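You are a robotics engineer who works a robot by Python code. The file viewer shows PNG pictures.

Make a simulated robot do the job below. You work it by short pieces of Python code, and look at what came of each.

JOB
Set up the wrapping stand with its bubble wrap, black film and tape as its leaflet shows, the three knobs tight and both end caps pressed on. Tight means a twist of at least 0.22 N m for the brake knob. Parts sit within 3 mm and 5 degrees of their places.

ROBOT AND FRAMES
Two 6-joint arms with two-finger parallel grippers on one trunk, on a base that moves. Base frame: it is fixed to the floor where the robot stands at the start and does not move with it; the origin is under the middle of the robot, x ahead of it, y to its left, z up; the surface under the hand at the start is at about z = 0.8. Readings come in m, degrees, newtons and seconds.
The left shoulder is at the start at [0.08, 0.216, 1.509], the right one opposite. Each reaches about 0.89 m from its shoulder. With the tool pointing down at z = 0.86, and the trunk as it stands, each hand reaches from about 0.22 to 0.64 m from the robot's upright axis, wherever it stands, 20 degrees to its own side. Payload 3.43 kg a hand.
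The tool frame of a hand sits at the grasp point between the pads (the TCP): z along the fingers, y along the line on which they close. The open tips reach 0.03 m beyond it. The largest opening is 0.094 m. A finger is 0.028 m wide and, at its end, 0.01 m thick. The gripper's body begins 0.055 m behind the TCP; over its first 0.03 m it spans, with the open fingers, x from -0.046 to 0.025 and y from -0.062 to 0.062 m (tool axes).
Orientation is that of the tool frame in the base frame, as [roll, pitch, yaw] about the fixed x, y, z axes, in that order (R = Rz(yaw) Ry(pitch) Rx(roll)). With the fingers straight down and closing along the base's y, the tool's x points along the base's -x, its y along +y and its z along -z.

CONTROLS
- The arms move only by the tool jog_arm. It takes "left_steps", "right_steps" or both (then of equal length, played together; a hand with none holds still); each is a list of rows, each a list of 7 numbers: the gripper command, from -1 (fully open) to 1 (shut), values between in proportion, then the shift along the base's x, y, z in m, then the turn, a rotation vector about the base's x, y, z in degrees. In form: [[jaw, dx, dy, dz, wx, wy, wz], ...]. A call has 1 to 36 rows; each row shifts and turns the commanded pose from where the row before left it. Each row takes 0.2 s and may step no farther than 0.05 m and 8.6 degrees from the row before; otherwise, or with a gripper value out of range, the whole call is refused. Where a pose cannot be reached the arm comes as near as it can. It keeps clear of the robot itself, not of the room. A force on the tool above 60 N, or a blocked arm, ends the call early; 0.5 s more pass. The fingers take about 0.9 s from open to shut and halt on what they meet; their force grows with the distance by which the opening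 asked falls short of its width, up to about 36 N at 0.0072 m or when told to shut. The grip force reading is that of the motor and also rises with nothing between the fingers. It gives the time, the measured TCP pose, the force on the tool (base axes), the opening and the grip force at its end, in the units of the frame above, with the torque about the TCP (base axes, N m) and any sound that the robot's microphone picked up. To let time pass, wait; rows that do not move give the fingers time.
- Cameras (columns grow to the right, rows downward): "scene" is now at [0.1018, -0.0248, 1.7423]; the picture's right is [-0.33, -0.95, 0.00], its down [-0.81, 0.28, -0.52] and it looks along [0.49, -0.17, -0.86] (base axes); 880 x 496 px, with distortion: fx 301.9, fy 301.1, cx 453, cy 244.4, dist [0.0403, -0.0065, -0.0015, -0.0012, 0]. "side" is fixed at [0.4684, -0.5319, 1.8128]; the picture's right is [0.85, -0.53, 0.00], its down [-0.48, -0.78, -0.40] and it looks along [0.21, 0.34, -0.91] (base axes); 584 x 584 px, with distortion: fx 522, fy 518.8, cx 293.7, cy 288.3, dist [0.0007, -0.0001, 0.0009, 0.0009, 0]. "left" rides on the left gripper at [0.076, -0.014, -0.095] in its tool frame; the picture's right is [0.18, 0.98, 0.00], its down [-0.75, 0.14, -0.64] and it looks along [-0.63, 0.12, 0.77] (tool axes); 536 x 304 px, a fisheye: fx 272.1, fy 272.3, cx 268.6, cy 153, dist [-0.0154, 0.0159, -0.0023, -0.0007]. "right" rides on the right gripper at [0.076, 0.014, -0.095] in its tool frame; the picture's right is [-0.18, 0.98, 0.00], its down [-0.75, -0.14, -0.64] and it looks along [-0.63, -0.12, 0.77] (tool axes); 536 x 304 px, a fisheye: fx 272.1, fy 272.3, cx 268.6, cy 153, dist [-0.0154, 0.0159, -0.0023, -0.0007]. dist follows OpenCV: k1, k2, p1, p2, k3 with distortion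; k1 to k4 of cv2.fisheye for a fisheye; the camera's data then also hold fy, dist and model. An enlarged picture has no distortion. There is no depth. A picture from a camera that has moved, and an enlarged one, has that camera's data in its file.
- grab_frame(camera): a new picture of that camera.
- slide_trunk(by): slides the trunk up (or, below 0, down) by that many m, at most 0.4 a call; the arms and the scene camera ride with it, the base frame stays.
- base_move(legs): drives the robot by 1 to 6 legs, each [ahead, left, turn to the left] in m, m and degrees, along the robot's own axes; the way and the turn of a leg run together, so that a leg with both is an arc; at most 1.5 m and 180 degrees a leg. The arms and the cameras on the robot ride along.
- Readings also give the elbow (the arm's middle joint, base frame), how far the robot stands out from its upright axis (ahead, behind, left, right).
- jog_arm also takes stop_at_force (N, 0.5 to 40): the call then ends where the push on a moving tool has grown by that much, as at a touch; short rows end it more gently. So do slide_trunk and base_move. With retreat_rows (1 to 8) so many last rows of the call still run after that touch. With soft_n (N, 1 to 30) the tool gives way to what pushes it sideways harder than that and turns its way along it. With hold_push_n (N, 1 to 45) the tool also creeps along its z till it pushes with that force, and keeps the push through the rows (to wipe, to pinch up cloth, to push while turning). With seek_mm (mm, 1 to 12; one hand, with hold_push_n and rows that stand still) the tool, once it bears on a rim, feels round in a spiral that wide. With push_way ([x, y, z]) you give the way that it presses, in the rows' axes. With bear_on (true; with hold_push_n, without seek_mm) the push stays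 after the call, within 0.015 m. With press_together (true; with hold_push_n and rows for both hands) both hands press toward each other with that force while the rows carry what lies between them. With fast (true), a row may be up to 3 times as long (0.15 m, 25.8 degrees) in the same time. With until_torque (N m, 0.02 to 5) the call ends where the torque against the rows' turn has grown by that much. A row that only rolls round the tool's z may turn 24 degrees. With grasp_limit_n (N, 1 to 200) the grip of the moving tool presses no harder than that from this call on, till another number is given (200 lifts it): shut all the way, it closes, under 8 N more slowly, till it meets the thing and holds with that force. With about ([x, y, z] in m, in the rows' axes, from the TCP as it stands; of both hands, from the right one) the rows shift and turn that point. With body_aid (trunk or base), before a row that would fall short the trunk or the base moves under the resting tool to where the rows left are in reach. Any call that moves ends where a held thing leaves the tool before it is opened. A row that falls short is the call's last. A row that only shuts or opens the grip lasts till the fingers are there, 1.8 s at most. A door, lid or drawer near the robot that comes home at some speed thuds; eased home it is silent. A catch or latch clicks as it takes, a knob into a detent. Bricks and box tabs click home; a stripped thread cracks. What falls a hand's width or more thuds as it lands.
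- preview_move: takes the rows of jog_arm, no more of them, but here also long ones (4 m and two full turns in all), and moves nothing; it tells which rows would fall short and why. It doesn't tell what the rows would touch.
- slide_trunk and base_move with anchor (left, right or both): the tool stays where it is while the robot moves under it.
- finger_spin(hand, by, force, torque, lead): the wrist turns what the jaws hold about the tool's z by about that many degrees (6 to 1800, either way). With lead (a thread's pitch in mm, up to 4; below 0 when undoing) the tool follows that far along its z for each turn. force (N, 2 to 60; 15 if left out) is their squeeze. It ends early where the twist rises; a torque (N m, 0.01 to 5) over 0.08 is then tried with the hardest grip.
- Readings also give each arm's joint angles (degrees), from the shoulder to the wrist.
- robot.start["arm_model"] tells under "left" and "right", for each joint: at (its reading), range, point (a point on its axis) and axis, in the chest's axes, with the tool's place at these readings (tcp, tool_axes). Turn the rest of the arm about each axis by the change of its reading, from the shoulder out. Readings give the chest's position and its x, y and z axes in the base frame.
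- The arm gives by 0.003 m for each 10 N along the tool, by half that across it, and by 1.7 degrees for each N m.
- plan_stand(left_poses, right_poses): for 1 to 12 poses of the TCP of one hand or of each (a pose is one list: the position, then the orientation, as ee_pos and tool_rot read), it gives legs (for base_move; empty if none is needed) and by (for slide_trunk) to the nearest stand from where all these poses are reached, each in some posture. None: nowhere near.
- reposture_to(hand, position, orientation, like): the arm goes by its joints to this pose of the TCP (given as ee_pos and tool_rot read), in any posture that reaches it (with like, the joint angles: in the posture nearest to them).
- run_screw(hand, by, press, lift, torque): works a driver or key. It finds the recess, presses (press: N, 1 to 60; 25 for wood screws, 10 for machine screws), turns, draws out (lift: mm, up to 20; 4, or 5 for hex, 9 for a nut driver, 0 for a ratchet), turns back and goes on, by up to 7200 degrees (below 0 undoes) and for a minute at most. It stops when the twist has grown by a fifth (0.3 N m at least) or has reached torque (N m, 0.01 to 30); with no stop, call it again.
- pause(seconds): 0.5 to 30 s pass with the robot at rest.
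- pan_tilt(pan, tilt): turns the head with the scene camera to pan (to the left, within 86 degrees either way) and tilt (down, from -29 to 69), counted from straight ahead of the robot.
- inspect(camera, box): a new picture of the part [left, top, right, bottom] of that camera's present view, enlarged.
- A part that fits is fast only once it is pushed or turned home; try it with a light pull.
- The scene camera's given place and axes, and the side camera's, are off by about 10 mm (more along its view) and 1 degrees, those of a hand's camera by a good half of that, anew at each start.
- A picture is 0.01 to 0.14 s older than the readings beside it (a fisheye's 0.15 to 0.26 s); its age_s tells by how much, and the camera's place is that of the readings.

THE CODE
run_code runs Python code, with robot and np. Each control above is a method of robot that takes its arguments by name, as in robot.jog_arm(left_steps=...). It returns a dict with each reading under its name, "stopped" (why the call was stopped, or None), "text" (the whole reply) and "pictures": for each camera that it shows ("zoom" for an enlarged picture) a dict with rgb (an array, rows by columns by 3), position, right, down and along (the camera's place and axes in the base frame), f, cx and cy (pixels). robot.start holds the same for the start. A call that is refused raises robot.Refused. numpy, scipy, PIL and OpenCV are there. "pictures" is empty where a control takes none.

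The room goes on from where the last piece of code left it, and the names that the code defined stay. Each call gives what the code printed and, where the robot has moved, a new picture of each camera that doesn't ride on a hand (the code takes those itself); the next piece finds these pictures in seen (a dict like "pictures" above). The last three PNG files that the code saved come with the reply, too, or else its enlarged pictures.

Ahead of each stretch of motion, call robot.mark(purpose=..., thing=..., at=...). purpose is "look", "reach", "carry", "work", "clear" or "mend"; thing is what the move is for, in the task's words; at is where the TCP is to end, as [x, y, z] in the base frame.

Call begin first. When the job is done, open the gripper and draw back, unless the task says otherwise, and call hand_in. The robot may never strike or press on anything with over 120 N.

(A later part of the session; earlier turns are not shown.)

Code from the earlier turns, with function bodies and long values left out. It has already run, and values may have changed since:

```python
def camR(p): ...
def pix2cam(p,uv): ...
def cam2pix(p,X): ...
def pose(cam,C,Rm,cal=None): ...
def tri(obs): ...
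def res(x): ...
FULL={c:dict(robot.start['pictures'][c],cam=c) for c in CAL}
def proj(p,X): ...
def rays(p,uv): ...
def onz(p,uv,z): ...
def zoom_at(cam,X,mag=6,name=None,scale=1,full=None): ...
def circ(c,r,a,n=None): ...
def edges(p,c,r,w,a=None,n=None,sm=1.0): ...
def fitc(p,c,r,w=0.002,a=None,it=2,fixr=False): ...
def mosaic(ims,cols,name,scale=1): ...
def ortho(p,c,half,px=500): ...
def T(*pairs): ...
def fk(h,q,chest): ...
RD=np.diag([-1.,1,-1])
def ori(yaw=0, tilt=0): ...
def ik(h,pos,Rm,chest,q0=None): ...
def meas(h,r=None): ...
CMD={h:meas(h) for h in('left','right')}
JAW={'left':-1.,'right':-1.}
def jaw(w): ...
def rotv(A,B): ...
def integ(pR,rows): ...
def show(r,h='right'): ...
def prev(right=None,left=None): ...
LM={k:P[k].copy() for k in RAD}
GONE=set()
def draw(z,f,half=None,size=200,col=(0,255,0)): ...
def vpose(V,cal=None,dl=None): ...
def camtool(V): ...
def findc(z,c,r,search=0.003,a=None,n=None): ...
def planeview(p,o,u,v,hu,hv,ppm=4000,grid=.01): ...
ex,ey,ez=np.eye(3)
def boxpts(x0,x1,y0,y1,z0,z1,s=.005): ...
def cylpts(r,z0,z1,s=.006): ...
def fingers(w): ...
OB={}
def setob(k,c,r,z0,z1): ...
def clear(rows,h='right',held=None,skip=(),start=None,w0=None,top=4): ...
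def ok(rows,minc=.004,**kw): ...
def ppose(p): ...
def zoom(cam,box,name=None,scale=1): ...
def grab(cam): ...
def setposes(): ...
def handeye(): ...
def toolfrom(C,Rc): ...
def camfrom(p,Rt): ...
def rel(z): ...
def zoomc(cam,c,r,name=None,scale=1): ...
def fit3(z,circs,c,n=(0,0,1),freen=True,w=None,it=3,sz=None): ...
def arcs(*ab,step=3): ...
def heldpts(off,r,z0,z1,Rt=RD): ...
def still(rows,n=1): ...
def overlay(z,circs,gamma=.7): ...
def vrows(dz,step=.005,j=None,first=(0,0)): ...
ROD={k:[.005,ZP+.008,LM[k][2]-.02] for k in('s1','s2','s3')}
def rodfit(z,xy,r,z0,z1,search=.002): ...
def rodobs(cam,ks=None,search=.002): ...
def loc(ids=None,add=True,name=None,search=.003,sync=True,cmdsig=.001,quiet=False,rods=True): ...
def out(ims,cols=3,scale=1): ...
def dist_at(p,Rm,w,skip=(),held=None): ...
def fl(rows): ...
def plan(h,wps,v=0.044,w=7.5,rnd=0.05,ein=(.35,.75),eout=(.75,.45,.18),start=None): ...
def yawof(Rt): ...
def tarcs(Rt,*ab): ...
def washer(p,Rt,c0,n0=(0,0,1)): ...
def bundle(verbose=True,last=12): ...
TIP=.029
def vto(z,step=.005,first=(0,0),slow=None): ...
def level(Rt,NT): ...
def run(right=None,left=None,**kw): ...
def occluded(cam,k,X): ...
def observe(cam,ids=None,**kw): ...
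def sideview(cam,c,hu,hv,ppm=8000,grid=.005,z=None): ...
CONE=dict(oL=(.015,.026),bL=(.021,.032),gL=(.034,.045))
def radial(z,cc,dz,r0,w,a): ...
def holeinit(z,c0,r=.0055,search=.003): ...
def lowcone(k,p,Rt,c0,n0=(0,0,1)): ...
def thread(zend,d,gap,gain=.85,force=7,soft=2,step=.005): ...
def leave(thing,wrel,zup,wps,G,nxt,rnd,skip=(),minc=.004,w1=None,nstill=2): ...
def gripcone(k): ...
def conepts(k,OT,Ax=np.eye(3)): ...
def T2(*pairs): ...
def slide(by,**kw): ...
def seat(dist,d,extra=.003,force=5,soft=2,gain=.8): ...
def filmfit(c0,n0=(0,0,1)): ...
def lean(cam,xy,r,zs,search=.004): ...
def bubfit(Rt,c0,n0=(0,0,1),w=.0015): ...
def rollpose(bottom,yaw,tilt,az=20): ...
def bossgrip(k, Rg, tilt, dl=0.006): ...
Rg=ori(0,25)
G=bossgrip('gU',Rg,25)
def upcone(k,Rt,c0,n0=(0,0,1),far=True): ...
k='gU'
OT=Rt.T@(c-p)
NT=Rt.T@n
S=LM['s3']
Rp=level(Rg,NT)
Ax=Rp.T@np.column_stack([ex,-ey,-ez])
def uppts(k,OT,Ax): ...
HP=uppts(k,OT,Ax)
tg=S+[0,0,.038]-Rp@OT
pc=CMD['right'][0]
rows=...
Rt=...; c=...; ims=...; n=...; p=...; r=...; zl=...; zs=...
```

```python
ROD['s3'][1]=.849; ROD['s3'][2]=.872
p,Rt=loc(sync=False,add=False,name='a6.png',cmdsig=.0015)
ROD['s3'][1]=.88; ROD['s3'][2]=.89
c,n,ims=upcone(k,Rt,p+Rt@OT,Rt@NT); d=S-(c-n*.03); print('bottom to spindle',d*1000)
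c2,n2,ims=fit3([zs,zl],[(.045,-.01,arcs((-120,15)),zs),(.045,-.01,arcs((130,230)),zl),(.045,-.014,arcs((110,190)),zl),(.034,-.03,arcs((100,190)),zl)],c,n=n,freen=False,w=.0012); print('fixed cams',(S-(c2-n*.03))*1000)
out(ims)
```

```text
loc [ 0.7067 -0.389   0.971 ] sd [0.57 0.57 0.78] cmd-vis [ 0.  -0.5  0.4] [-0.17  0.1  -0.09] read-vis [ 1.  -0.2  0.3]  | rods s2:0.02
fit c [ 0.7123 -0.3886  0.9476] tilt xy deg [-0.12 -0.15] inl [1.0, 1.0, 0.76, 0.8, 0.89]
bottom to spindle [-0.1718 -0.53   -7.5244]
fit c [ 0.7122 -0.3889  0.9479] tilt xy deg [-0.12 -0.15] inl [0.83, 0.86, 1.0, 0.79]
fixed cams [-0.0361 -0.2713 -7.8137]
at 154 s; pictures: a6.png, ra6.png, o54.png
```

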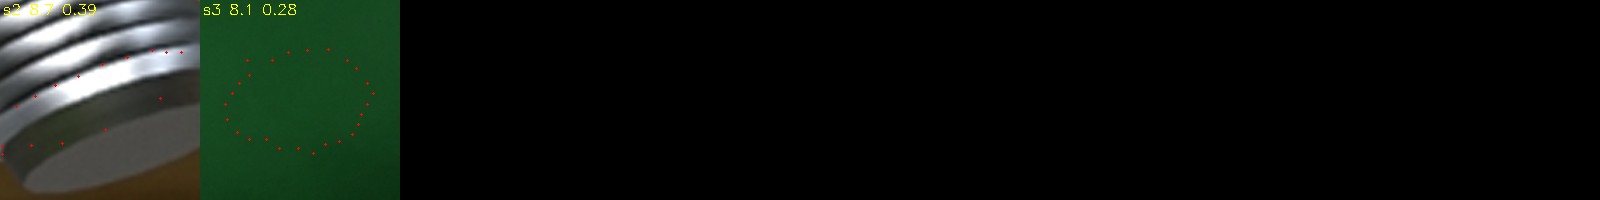

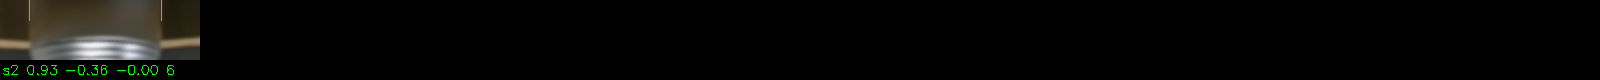

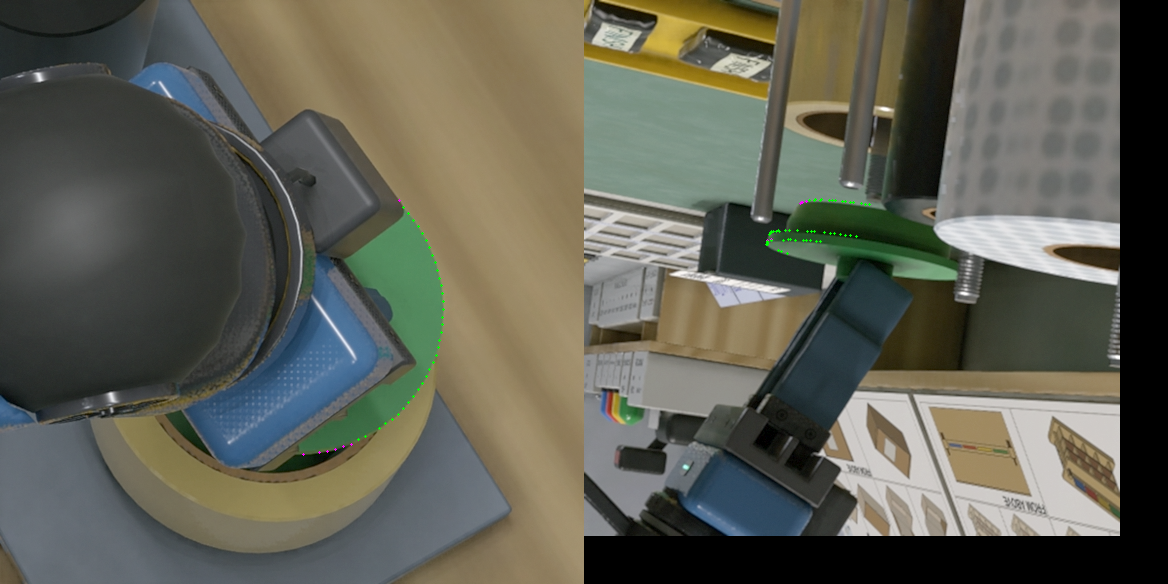

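```python
r=seat(c2[2]-.8926,np.array([-.0001,-.00035]),extra=.003,force=5,soft=1.5,gain=1)
p,Rt=loc(sync=False,add=False,cmdsig=None)
c,n,ims=upcone(k,Rt,p+Rt@OT,Rt@NT); print('offset tool',Rt.T@(c-p)*1000,'top',c,(c-S)*1000)
grab('left'); zl=zoomc('left',c,.05)
out(ims+[overlay(zl,[([*S[:2],.8826],.045)])[::-1,::-1]])
```

```text
t=157.1 right pos=[ 0.7076 -0.39    0.9174] err=[ 0.9991 -0.6902  4.7548] rerr=[ 0.2 -0.1  0.2] F=[0.3, 0.5, 2.3] T=[0.0, 0.04, -0.03] w=0.0245 g=36.1 chestz=1.507 stop=stopped in row 16 (right hand): the force on the tool changed by as much as was asked; the commanded pose now lies on the row's line, as far along as the tool got
    ["right joints allow a turn about the tool's z of: [190.0, -140.0]", "stopped in row 16 (right hand): the force on the tool changed by as much as was asked; the commanded pose now lies on the row's line, as far along as the tool got"]
loc [ 0.7066 -0.3899  0.9167] sd [0.18 0.08 0.13] cmd-vis [0.5 0.6 0.7] [-0.03  0.02  0.08] read-vis [ 1.  -0.1  0.7] s3:0.00 | rods s2:-0.02 p2:0.05
fit c [ 0.7154 -0.3896  0.8936] tilt xy deg [-0.45 -0.93] inl [0.63, 0.23, 0.79, 0.31, 1.0]
offset tool [ 1.8433  0.1448 24.7595] top [ 0.7154 -0.3896  0.8936] [  3.2169  -0.5261 -16.5319]
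at 157 s; pictures: scene, side, o55.png
```

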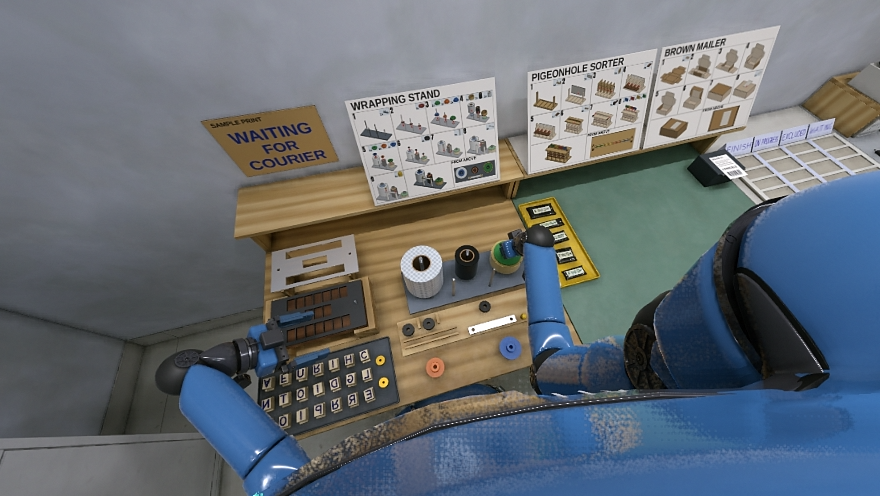

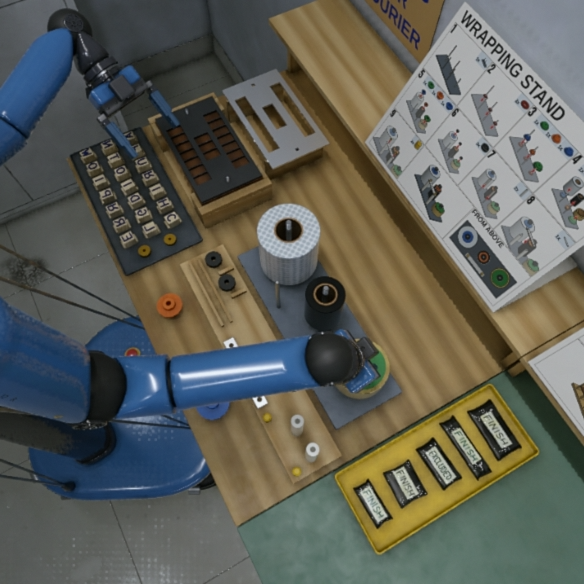

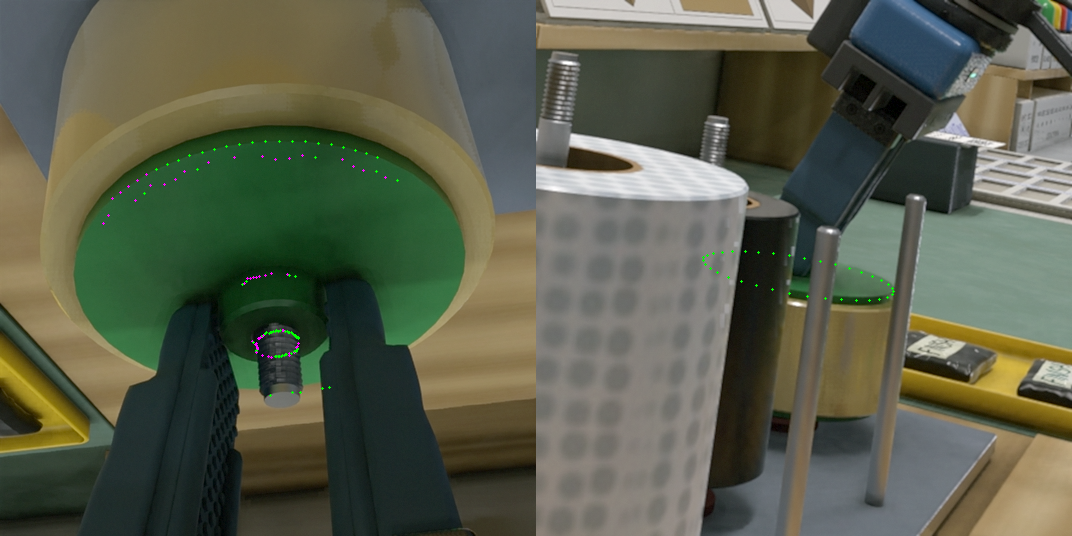

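```python
CMD['right']=(p.copy(),Rt); pc=p; up=-Rt[:,2]
for yaw,tilt in((0,0),(0,-6),(0,-10),(60,8),(90,8),(90,-8),(-90,8),(-60,8)):
    Rg=ori(yaw,tilt); G=LM['bU']+[0,0,-.0085+.014*abs(np.sin(np.radians(tilt)))]-Rg[:,2]*TIP
    rows=plan('right',[([pc[0]-.01,pc[1],.99],None,jaw(.04)),([.52,-.30,.98],ori(yaw/2,0)),(G+[0,0,.04],Rg),(G,Rg)],rnd=[.04,.06,0])
    print(yaw,tilt,robot.preview_move(right_steps=rows)['text'][:170])
```

```text
0 0 every row is in reach
0 -6 every row is in reach
0 -10 every row is in reach
60 8 right hand would fall short: row 11, 12, 13 (row 11: the arm would meet the robot's body; short by 0.003 m and 1.0 degrees; no clear posture reaches the last pose from he
90 8 right hand would fall short: row 14, 15, 16 (row 14: the arm would meet the robot's body; short by 0.006 m and 2.0 degrees; no clear posture reaches the last pose from he
90 -8 every row is in reach
-90 8 every row is in reach
-60 8 every row is in reach
at 157 s; pictures: scene, side
```

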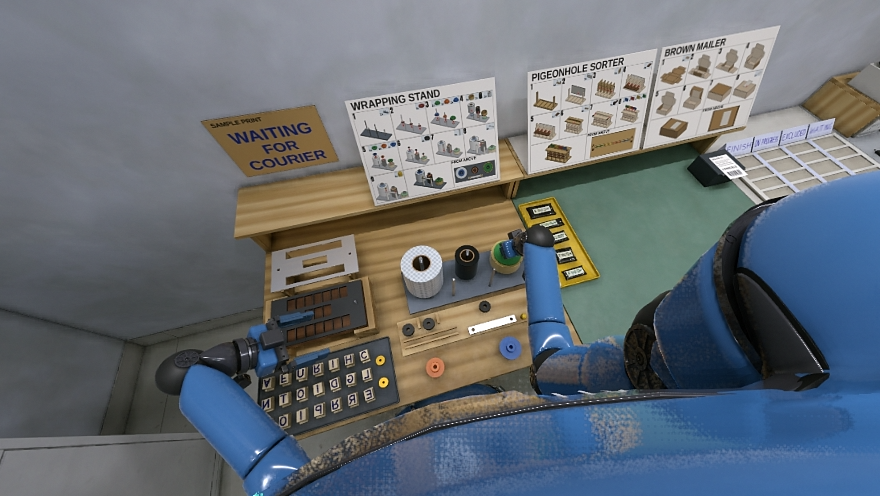

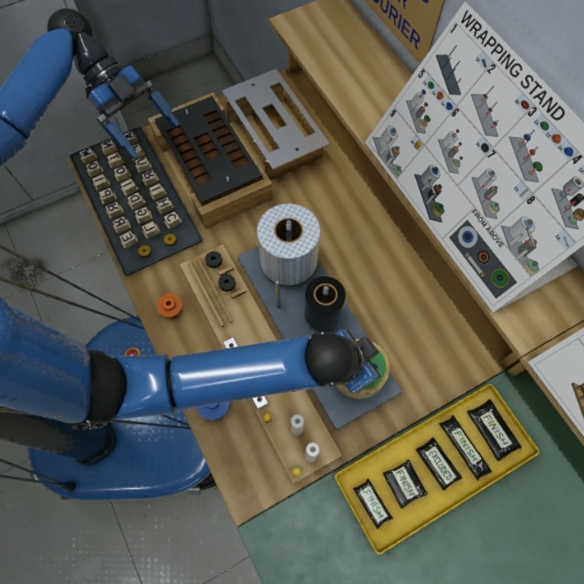

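```python
k='bU'; G=LM[k]+[0,-.0003,-.008+TIP]; j=jaw(.040)
setob('st3',LM['s3'],.045,.8786,.8826); setob('st3',LM['s3'],.013,.8826,.8926); ROD['s3'][1]=1
if leave('green upper cone',.038,1.0,[([.53,-.30,.99],RD,j),([G[0],G[1],.93],RD),(G+[0,0,.025],RD),(G,RD,None,.014)],G,'blue upper cone',[.04,.05,.04,0],skip=(k,'st3')):
    p,Rt=loc(sync=False,add=False); c,n,ims=upcone(k,Rt,LM[k]); print('to go',(G-p+c-LM[k])*1000)
    grab('side'); zs=zoomc('side',[*S[:2],.88],.06)
    c2,n2,im2=fit3(zs,[(.045,0,None)],[*S[:2],.8826],w=.001,sz=.0003)
    out(ims+im2)
```

```text
16 rows; clearance mm: [('s3', 13, 0), ('p2', 30, 4), ('r1', 55, 0), ('bar', 55, 14)]
preview: every row is in reach
t=157.8 right pos=[ 0.7076 -0.3899  0.917 ] err=[ 1.0393 -0.0432  0.2515] rerr=[-0.1  0.   0. ] F=[-1.0, 0.6, -0.7] T=[-0.01, 0.02, -0.01] w=0.0377 g=0.2 chestz=1.507 stop=None
    ["right joints allow a turn about the tool's z of: [190.0, -140.0]"]
t=161.1 right pos=[ 0.4474 -0.2886  0.8518] err=[0.6602 0.7372 0.2268] rerr=[ 0.1 -0.  -0.1] F=[0.2, 0.6, -1.1] T=[-0.01, -0.02, 0.01] w=0.0397 g=0.0 chestz=1.507 stop=None
    ["right joints allow a turn about the tool's z of: [180.0, -160.0]"]
loc [ 0.4467 -0.2898  0.8512] sd [0.18 0.08 0.22] cmd-vis [0.  0.4 0.4] [-0.12  0.03  0.18] read-vis [0.7 1.2 0.6] k1:0.03 k2:0.06 bU:0.06 h1:0.11 | rods 
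fit c [ 0.4468 -0.2891  0.8304] tilt xy deg [0.05 0.36] inl [0.96, 1.0, 1.0, 0.29, 0.78]
to go [0.1124 0.3412 0.2618]
fit c [ 0.7122 -0.3892  0.8826] tilt xy deg [-1.92 -0.18] inl [0.87]
at 161 s; pictures: scene, side, o56.png
```

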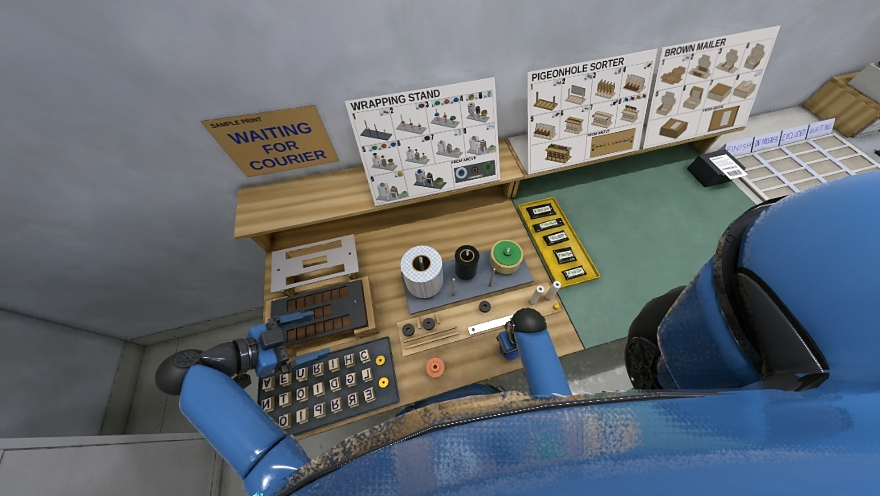

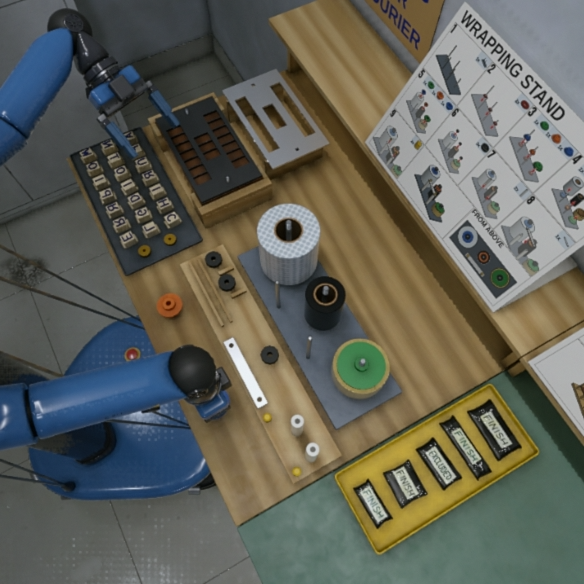

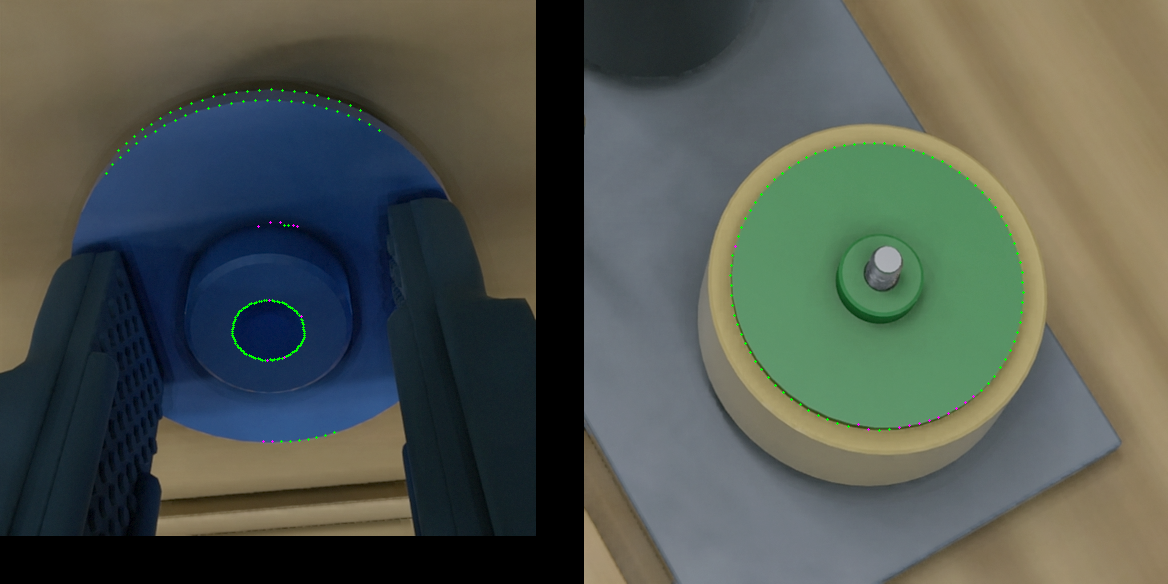

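```python
def upcone(k,Rt,c0,n0=(0,0,1),hole=True):
    rf=dict(g=.045,b=.032,o=.026)[k[0]]; z=zoomc('right',c0-[0,0,.006],rf+.004)
    if hole: c0=holeinit(z,c0)
    cs=([(.0055,0,None)] if hole else [])+[(rf,-.010,tarcs(Rt,(135,225))),(rf,-.014,tarcs(Rt,(140,220))),(rf,-.010,tarcs(Rt,(-14,10)))]
    return fit3(z,cs,c0,n=n0,w=.0006,it=4)
def gripup(k):
    run([[1,0.,0,0,0,0,0]],grasp_limit_n=200); GONE.add(k); OB.pop(k)
    p,Rt=loc(sync=False,add=False)
    c,n,ims=upcone(k,Rt,np.array([LM[k][0],p[1]+.0003,LM[k][2]])); OT=Rt.T@(c-p); NT=Rt.T@ez; print('in tool',OT*1000,Rt.T@n)
    CMD['right']=((p+CMD['right'][0])/2,Rt); return OT,NT,ims
OT,NT,ims=gripup(k)
S=LM['s1']; Rp=level(RD,NT); HP=uppts(k,OT,np.eye(3))
tg=S+[0,0,.038]-Rp@OT; pc=CMD['right'][0]
rows=still(plan('right',[([pc[0]+.005,pc[1]+.003,.93],None),([.60,-.19,1.03],Rp),(tg+[0,0,.017],Rp),(tg,Rp,None,.012)],v=.04,rnd=[.05,.06,.017]),2)
if ok(rows,held=HP,minc=.005):
    robot.mark(purpose='carry',thing='blue upper cone',at=(np.array([S[0],S[1],.9696])-Rp@OT).tolist())
    r=run(rows)
    p,Rt=loc(sync=False,add=False)
    c,n,ims=upcone(k,Rt,p+Rt@OT,Rt@NT); d=S-(c-n*.03); print('offset tool',Rt.T@(c-p)*1000,'bottom to spindle',d*1000)
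    grab('left'); zl=zoomc('left',c,.04)
    out(ims+[FULL['right']['rgb'],overlay(zl,[(c-n*.01,.032),(c-n*.03,.021),(S,.004)])[::-1,::-1]])
```

```text
t=161.9 right pos=[ 0.4473 -0.2886  0.8516] err=[0.5602 0.7372 0.0268] rerr=[ 0.  -0.  -0.1] F=[0.2, -0.2, 0.1] T=[0.01, 0.01, -0.01] w=0.0247 g=36.3 chestz=1.507 stop=None
    ["right joints allow a turn about the tool's z of: [180.0, -160.0]"]
loc [ 0.4465 -0.2897  0.8511] sd [0.3  0.15 0.26] cmd-vis [0.2 0.3 0.5] [-0.06  0.02  0.15] read-vis [0.8 1.1 0.5] k1:0.04 k2:0.07 h1:0.08 | rods 
fit c [ 0.4467 -0.2894  0.8308] tilt xy deg [0.09 0.18] inl [0.88, 0.97, 1.0, 0.78]
in tool [-0.1588  0.2945 20.3188] [-0.0019  0.0042 -1.    ]
17 rows; clearance mm: [('s1', 12, 14), ('st1', 37, 9), ('bar', 39, 0), ('p1', 45, 8)]
preview: every row is in reach
t=165.6 right pos=[ 0.7295 -0.1117  1.0458] err=[0.8993 0.2294 0.6298] rerr=[-0.1  0.   0.4] F=[-0.6, 0.2, 0.4] T=[0.02, -0.01, -0.02] w=0.0247 g=36.5 chestz=1.507 stop=None
    ["right joints allow a turn about the tool's z of: [150.0, -190.0]"]
loc [ 0.7285 -0.1104  1.0449] sd [0.21 0.27 0.34] cmd-vis [ 0.1 -1.6  0.3] [ 0.14 -0.04 -0.38] read-vis [ 1.  -1.3  0.9] s2:0.06 s3:0.05 | rods s2:-0.01 p2:0.06 p2:-0.04 p2:-0.02 p2:-0.04
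fit c [ 0.7287 -0.1101  1.0245] tilt xy deg [0.21 0.27] inl [0.94, 0.93, 0.96, 1.0]
offset tool [-0.195   0.2991 20.4224] bottom to spindle [ 0.1758 -1.3705 -7.6024]
at 166 s; pictures: scene, side, o57.png
```

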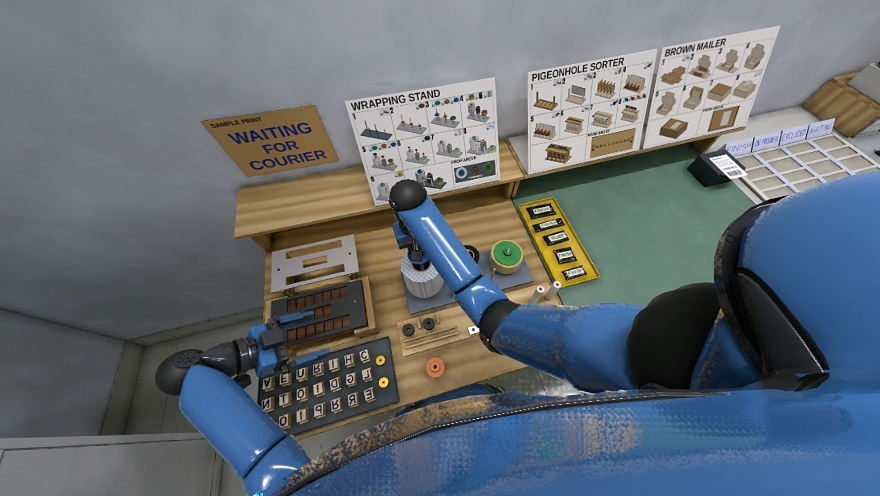

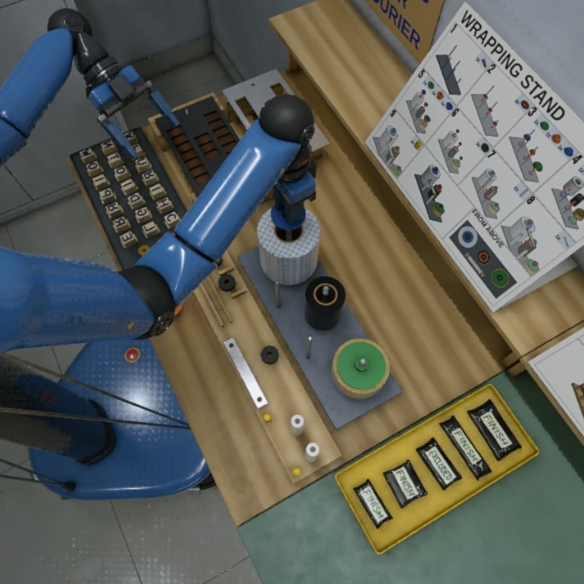

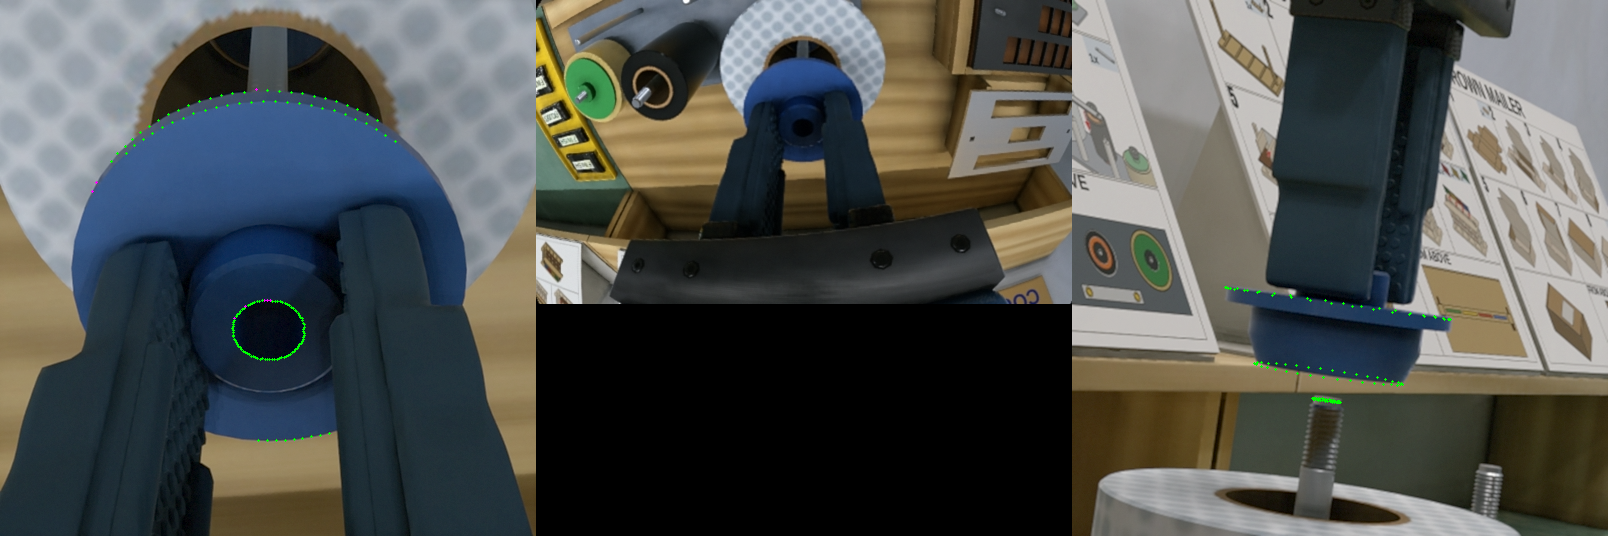

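```python
z=zoomc('right',[*S[:2],.90],.02); f=rodfit(z,S,.005,.885,.915); print(f['mid']*1000,f['dw']*1000,f['q'])
dd=d.copy()
if f['q']>2.5 and abs(f['dw'])<.0004: dd[1]+=f['mid']*.7
print(dd*1000)
r=seat(c[2]-.9696,dd,extra=.003,force=5,soft=1.5,gain=.75)
p,Rt=loc(sync=False,add=False,cmdsig=None); c=p+Rt@OT; print('top',c,(c-S)*1000)
grab('left'); zl=zoomc('left',c,.04)
out([zoomc('right',c,.04)['rgb'],zl['rgb'][::-1,::-1]])
```

```text
0.06961408491905613 -0.020771830161902052 59.931156474136415
[ 0.1758 -1.3217 -7.6024]
t=169.1 right pos=[ 0.7301 -0.1118  0.9905] err=[ 1.4535 -0.4336  3.4772] rerr=[-0.1  0.1  0.4] F=[-0.2, 0.5, 1.8] T=[0.03, -0.03, 0.01] w=0.0247 g=35.9 chestz=1.507 stop=stopped in row 15 (right hand): the force on the tool changed by as much as was asked; the commanded pose now lies on the row's line, as far along as the tool got
    ["right joints allow a turn about the tool's z of: [150.0, -190.0]", "stopped in row 15 (right hand): the force on the tool changed by as much as was asked; the commanded pose now lies on the row's line, as far along as the tool got"]
loc [ 0.7281 -0.1119  0.9905] sd [0.15 0.09 0.18] cmd-vis [ 1.5  0.8 -0. ] [0.05 0.07 0.06] read-vis [ 2.   0.1 -0. ] s1:0.04 s2:0.02 s3:0.05 | rods s2:0.05 p2:0.12 p2:0.02
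top [ 0.7282 -0.1117  0.9702] [ -0.5441  -0.0426 -16.6657]
at 169 s; pictures: scene, side, o58.png
```

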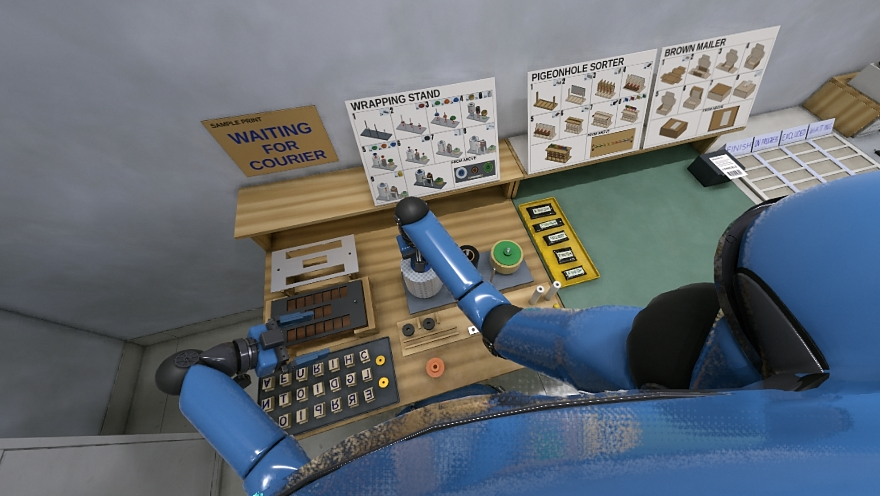

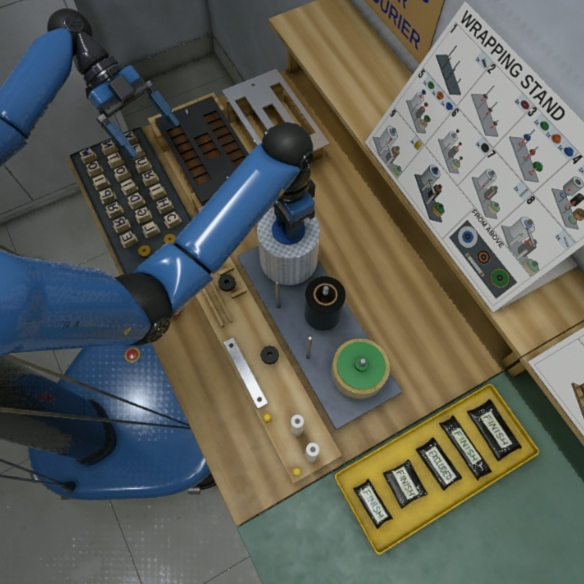

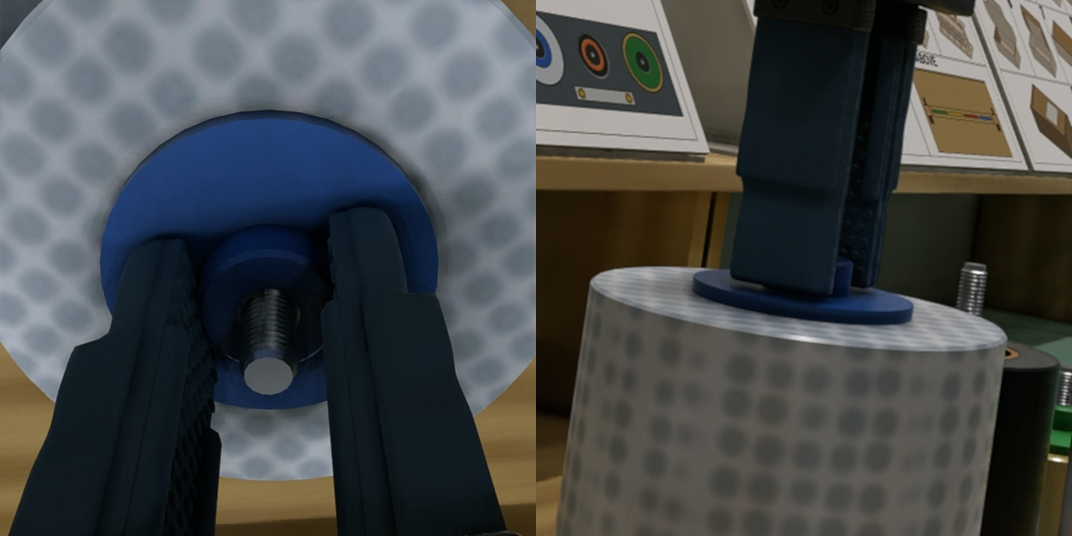

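```python
CMD['right']=(p.copy(),Rt)
setob('st1',LM['s1'],.032,.9556,.9596); setob('st1',LM['s1'],.013,.9596,.9696); ROD['s1'][1]=2
k='oU'; G=LM[k]+[0,-.0003,-.008+TIP]
if leave('blue upper cone',.040,1.04,[([.56,-.08,1.01],RD),([G[0],G[1],.93],RD),(G+[0,0,.025],RD),(G,RD,None,.014)],G,'orange upper cone',[.03,.05,.04,0],skip=(k,'st1'),nstill=1):
    p,Rt=loc(sync=False,add=False); e=(G-p); print('to go',e*1000)
    if np.abs(e).max()<.0025:
        OT,NT,ims=gripup(k)
        S=LM['s2']; Rp=level(RD,NT); HP=uppts(k,OT,np.eye(3))
        tg=S+[0,0,.038]-Rp@OT; pc=CMD['right'][0]
        rows=still(plan('right',[([pc[0]+.005,pc[1]-.003,.93],None),([.60,-.18,1.025],Rp),(tg+[0,0,.018],Rp),(tg,Rp,None,.012)],v=.04,rnd=[.05,.06,.018]),2)
        if ok(rows,held=HP,minc=.005):
            robot.mark(purpose='carry',thing='orange upper cone',at=(np.array([S[0],S[1],.9446])-Rp@OT).tolist())
            r=run(rows)
            p,Rt=loc(sync=False,add=False)
            c,n,ims=upcone(k,Rt,p+Rt@OT,Rt@NT); d=S-(c-n*.03); print('offset tool',Rt.T@(c-p)*1000,'bottom to spindle',d*1000)
            grab('left'); zl=zoomc('left',c,.04)
            out(ims+[FULL['right']['rgb'],zl['rgb'][::-1,::-1]])
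```

```text
14 rows; clearance mm: [('s1', 15, 1), ('rail2', 57, 12), ('p1', 72, 0), ('rail1', 77, 12)]
preview: every row is in reach
t=169.8 right pos=[ 0.7303 -0.1117  0.9901] err=[ 2.2252  0.2332 -0.4052] rerr=[0.1 0.1 0.1] F=[-0.1, -0.3, -0.4] T=[0.01, 0.01, 0.0] w=0.0399 g=0.0 chestz=1.507 stop=None
    ["right joints allow a turn about the tool's z of: [150.0, -190.0]"]
t=173.0 right pos=[ 0.4697 -0.0674  0.8524] err=[ 2.1582 -1.4717  0.8829] rerr=[ 0.1 -0.2  0. ] F=[-0.3, 0.3, 0.0] T=[0.02, -0.02, 0.02] w=0.0399 g=0.0 chestz=1.507 stop=None
    ["right joints allow a turn about the tool's z of: [120.0, -220.0]"]
loc [ 0.4684 -0.0667  0.8522] sd [0.19 0.1  0.25] cmd-vis [-0.9  0.8 -0.7] [-0.13  0.16  0.15] read-vis [ 1.3 -0.7  0.2] oU:0.02 h1:0.03 | rods 
to go [-0.8929  0.781  -0.7041]
t=173.7 right pos=[ 0.4698 -0.0673  0.8521] err=[ 2.2582 -1.3717  0.5829] rerr=[ 0.1 -0.2  0. ] F=[-0.6, 0.0, 0.3] T=[-0.02, -0.01, -0.02] w=0.0245 g=36.0 chestz=1.507 stop=None
    ["right joints allow a turn about the tool's z of: [120.0, -220.0]"]
loc [ 0.4685 -0.0667  0.8516] sd [0.46 0.48 0.42] cmd-vis [-0.9  0.7 -0.1] [-0.13  0.16  0.11] read-vis [ 1.3 -0.6  0.5] h1:0.01 | rods 
fit c [ 0.4675 -0.0664  0.8307] tilt xy deg [ 0.04 -1.06] inl [0.72, 0.97, 1.0, 0.56]
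in tool [ 1.0771  0.1932 20.9115] [-0.0035 -0.0163 -0.9999]
16 rows; clearance mm: [('s2', 10, 13), ('p1', 38, 8), ('st2', 39, 13), ('rail2', 47, 0)]
preview: every row is in reach
t=177.2 right pos=[ 0.7234 -0.2512  1.02  ] err=[ 1.9531  0.3743 -0.8964] rerr=[-0. -0.  0.] F=[-0.7, -0.4, 0.0] T=[0.01, 0.01, -0.04] w=0.0242 g=36.1 chestz=1.507 stop=None
    ["right joints allow a turn about the tool's z of: [170.0, -170.0]"]
loc [ 0.7225 -0.2511  1.0201] sd [0.11 0.18 0.1 ] cmd-vis [-1.1 -0.5  0.8] [-0.   -0.03  0.14] read-vis [ 0.9 -0.1 -0.1] s1:0.04 s3:0.05 | rods 
fit c [ 0.7215 -0.2506  0.9992] tilt xy deg [0.18 0.39] inl [0.79, 1.0, 1.0, 0.78]
offset tool [ 1.0276  0.3507 20.9234] bottom to spindle [-1.0223 -0.4803 -7.198 ]
at 177 s; pictures: scene, side, o59.png
```

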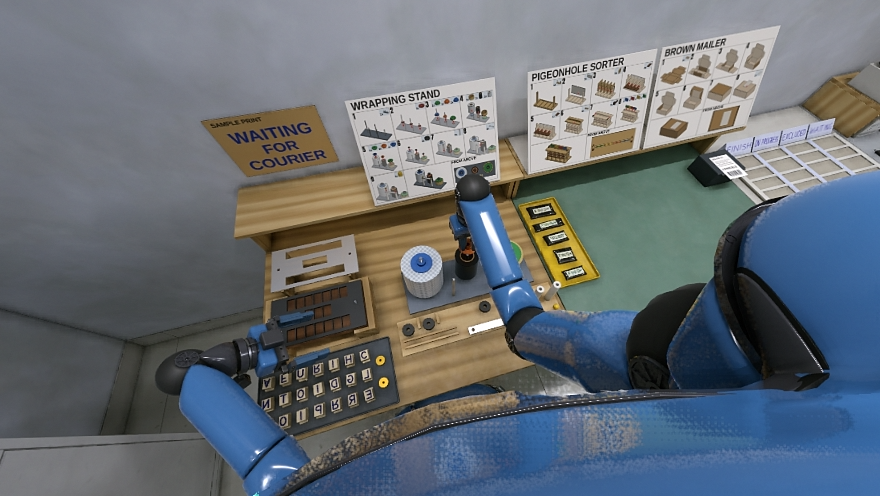

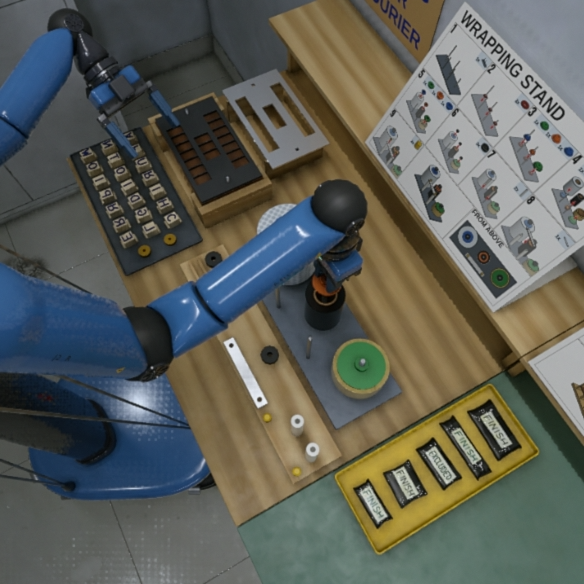

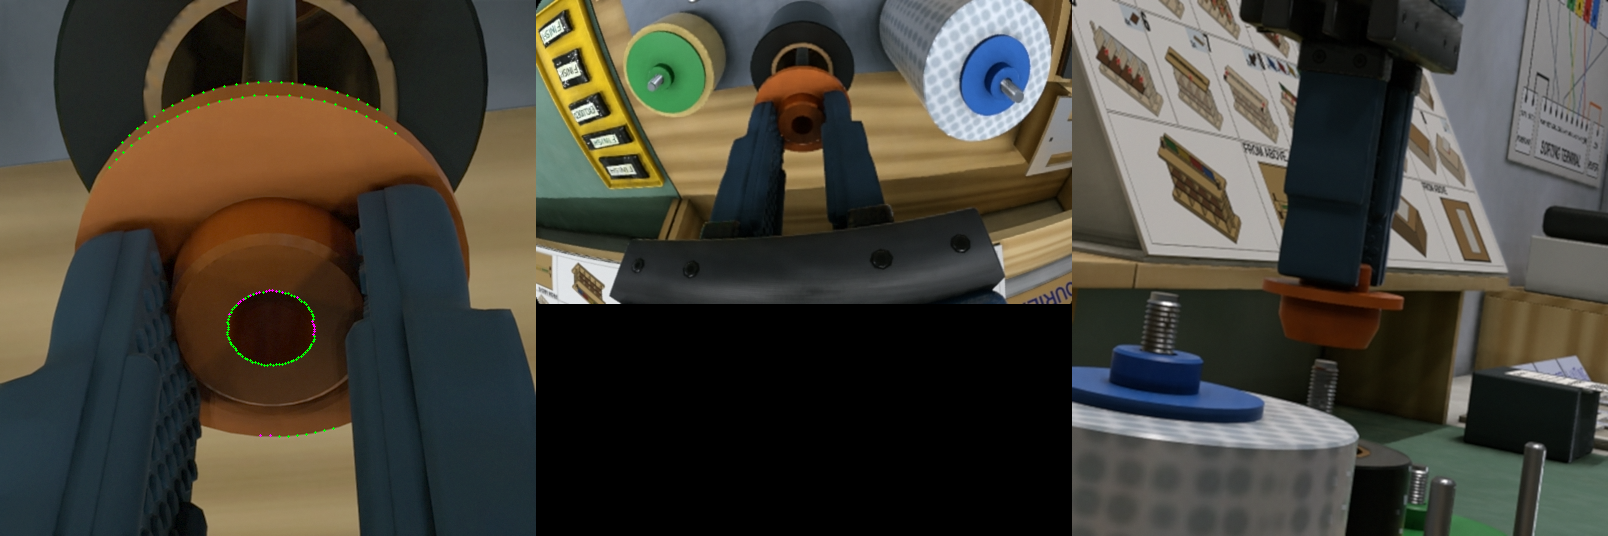

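```python
r=seat(c[2]-.9446,d*[.7,1,1],extra=.003,force=5,soft=1.5,gain=.95)
p,Rt=loc(sync=False,add=False,cmdsig=None); c=p+Rt@OT; print('top',c,(c-S)*1000)
grab('left'); zl=zoomc('left',c,.04); grab('scene')
zk=zoomc('left',LM['k2'],.03); zk2=zoomc('left',LM['s1']-[0,0,.01],.01)
out([zoomc('right',c,.04)['rgb'],zl['rgb'][::-1,::-1],sideview('left',LM['k2']-[0,0,.01],.025,.025,10000,.005,zk),sideview('left',LM['s1']-[0,0,.012],.015,.015,17000,.005,zk2)],2)
```

```text
t=180.6 right pos=[ 0.7232 -0.252   0.9677] err=[ 1.3571 -0.4907  5.1753] rerr=[-0. -0.  0.] F=[-0.1, -1.3, 0.6] T=[0.0, -0.02, 0.0] w=0.0242 g=35.9 chestz=1.507 stop=stopped in row 15 (right hand): the force on the tool changed by as much as was asked; the commanded pose now lies on the row's line, as far along as the tool got
    ["right joints allow a turn about the tool's z of: [170.0, -170.0]", "stopped in row 15 (right hand): the force on the tool changed by as much as was asked; the commanded pose now lies on the row's line, as far along as the tool got"]
loc [ 0.7216 -0.2513  0.9665] sd [0.17 0.1  0.21] cmd-vis [ 1.1 -0.   1.2] [-0.04 -0.09  0.04] read-vis [ 1.6 -0.7  1.2] s2:0.03 s3:0.05 | rods 
top [ 0.7206 -0.251   0.9456] [  0.1369   0.3253 -16.4272]
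at 181 s; pictures: scene, side, o60.png
```

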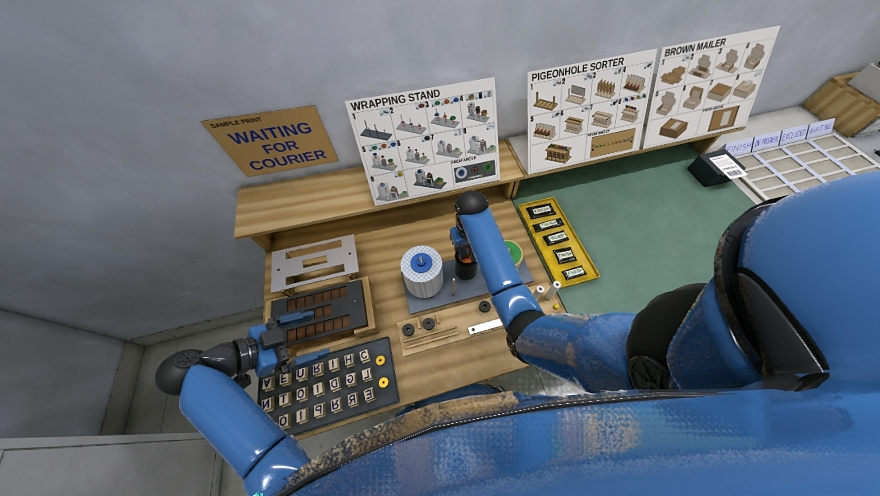

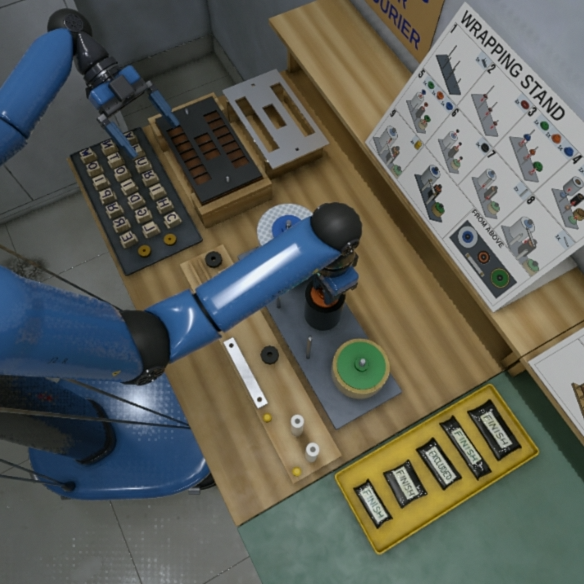

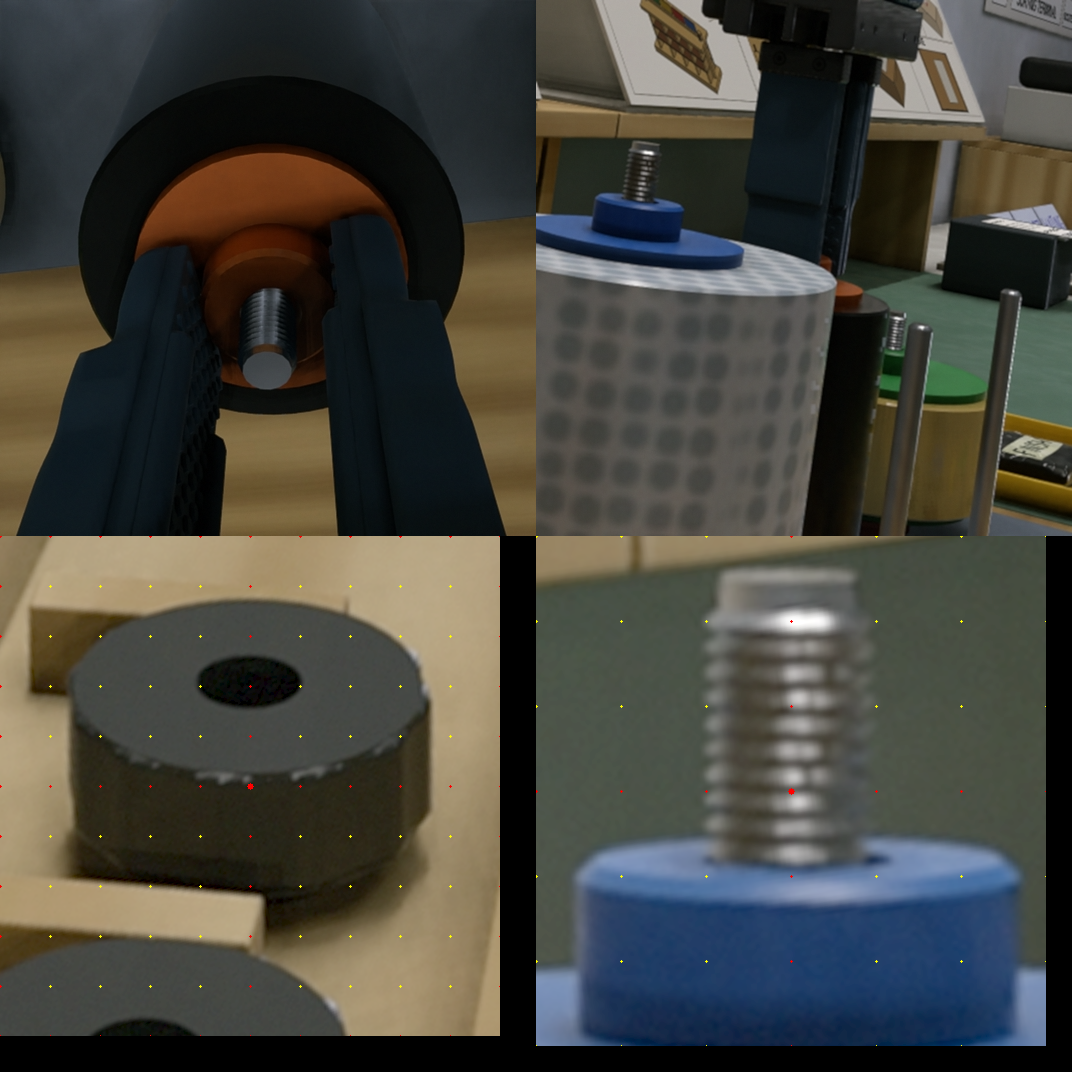

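```python
a=grab('side'); b=grab('scene'); c_=grab('right')
from PIL import Image
Image.fromarray(FULL['side']['rgb']).resize((1168,1168)).save('o1.png')
Image.fromarray(FULL['scene']['rgb']).resize((1760,992)).save('o2.png')
Image.fromarray(FULL['right']['rgb']).resize((1072,608)).save('o3.png')
```

```text
at 181 s; pictures: o1.png, o2.png, o3.png
```

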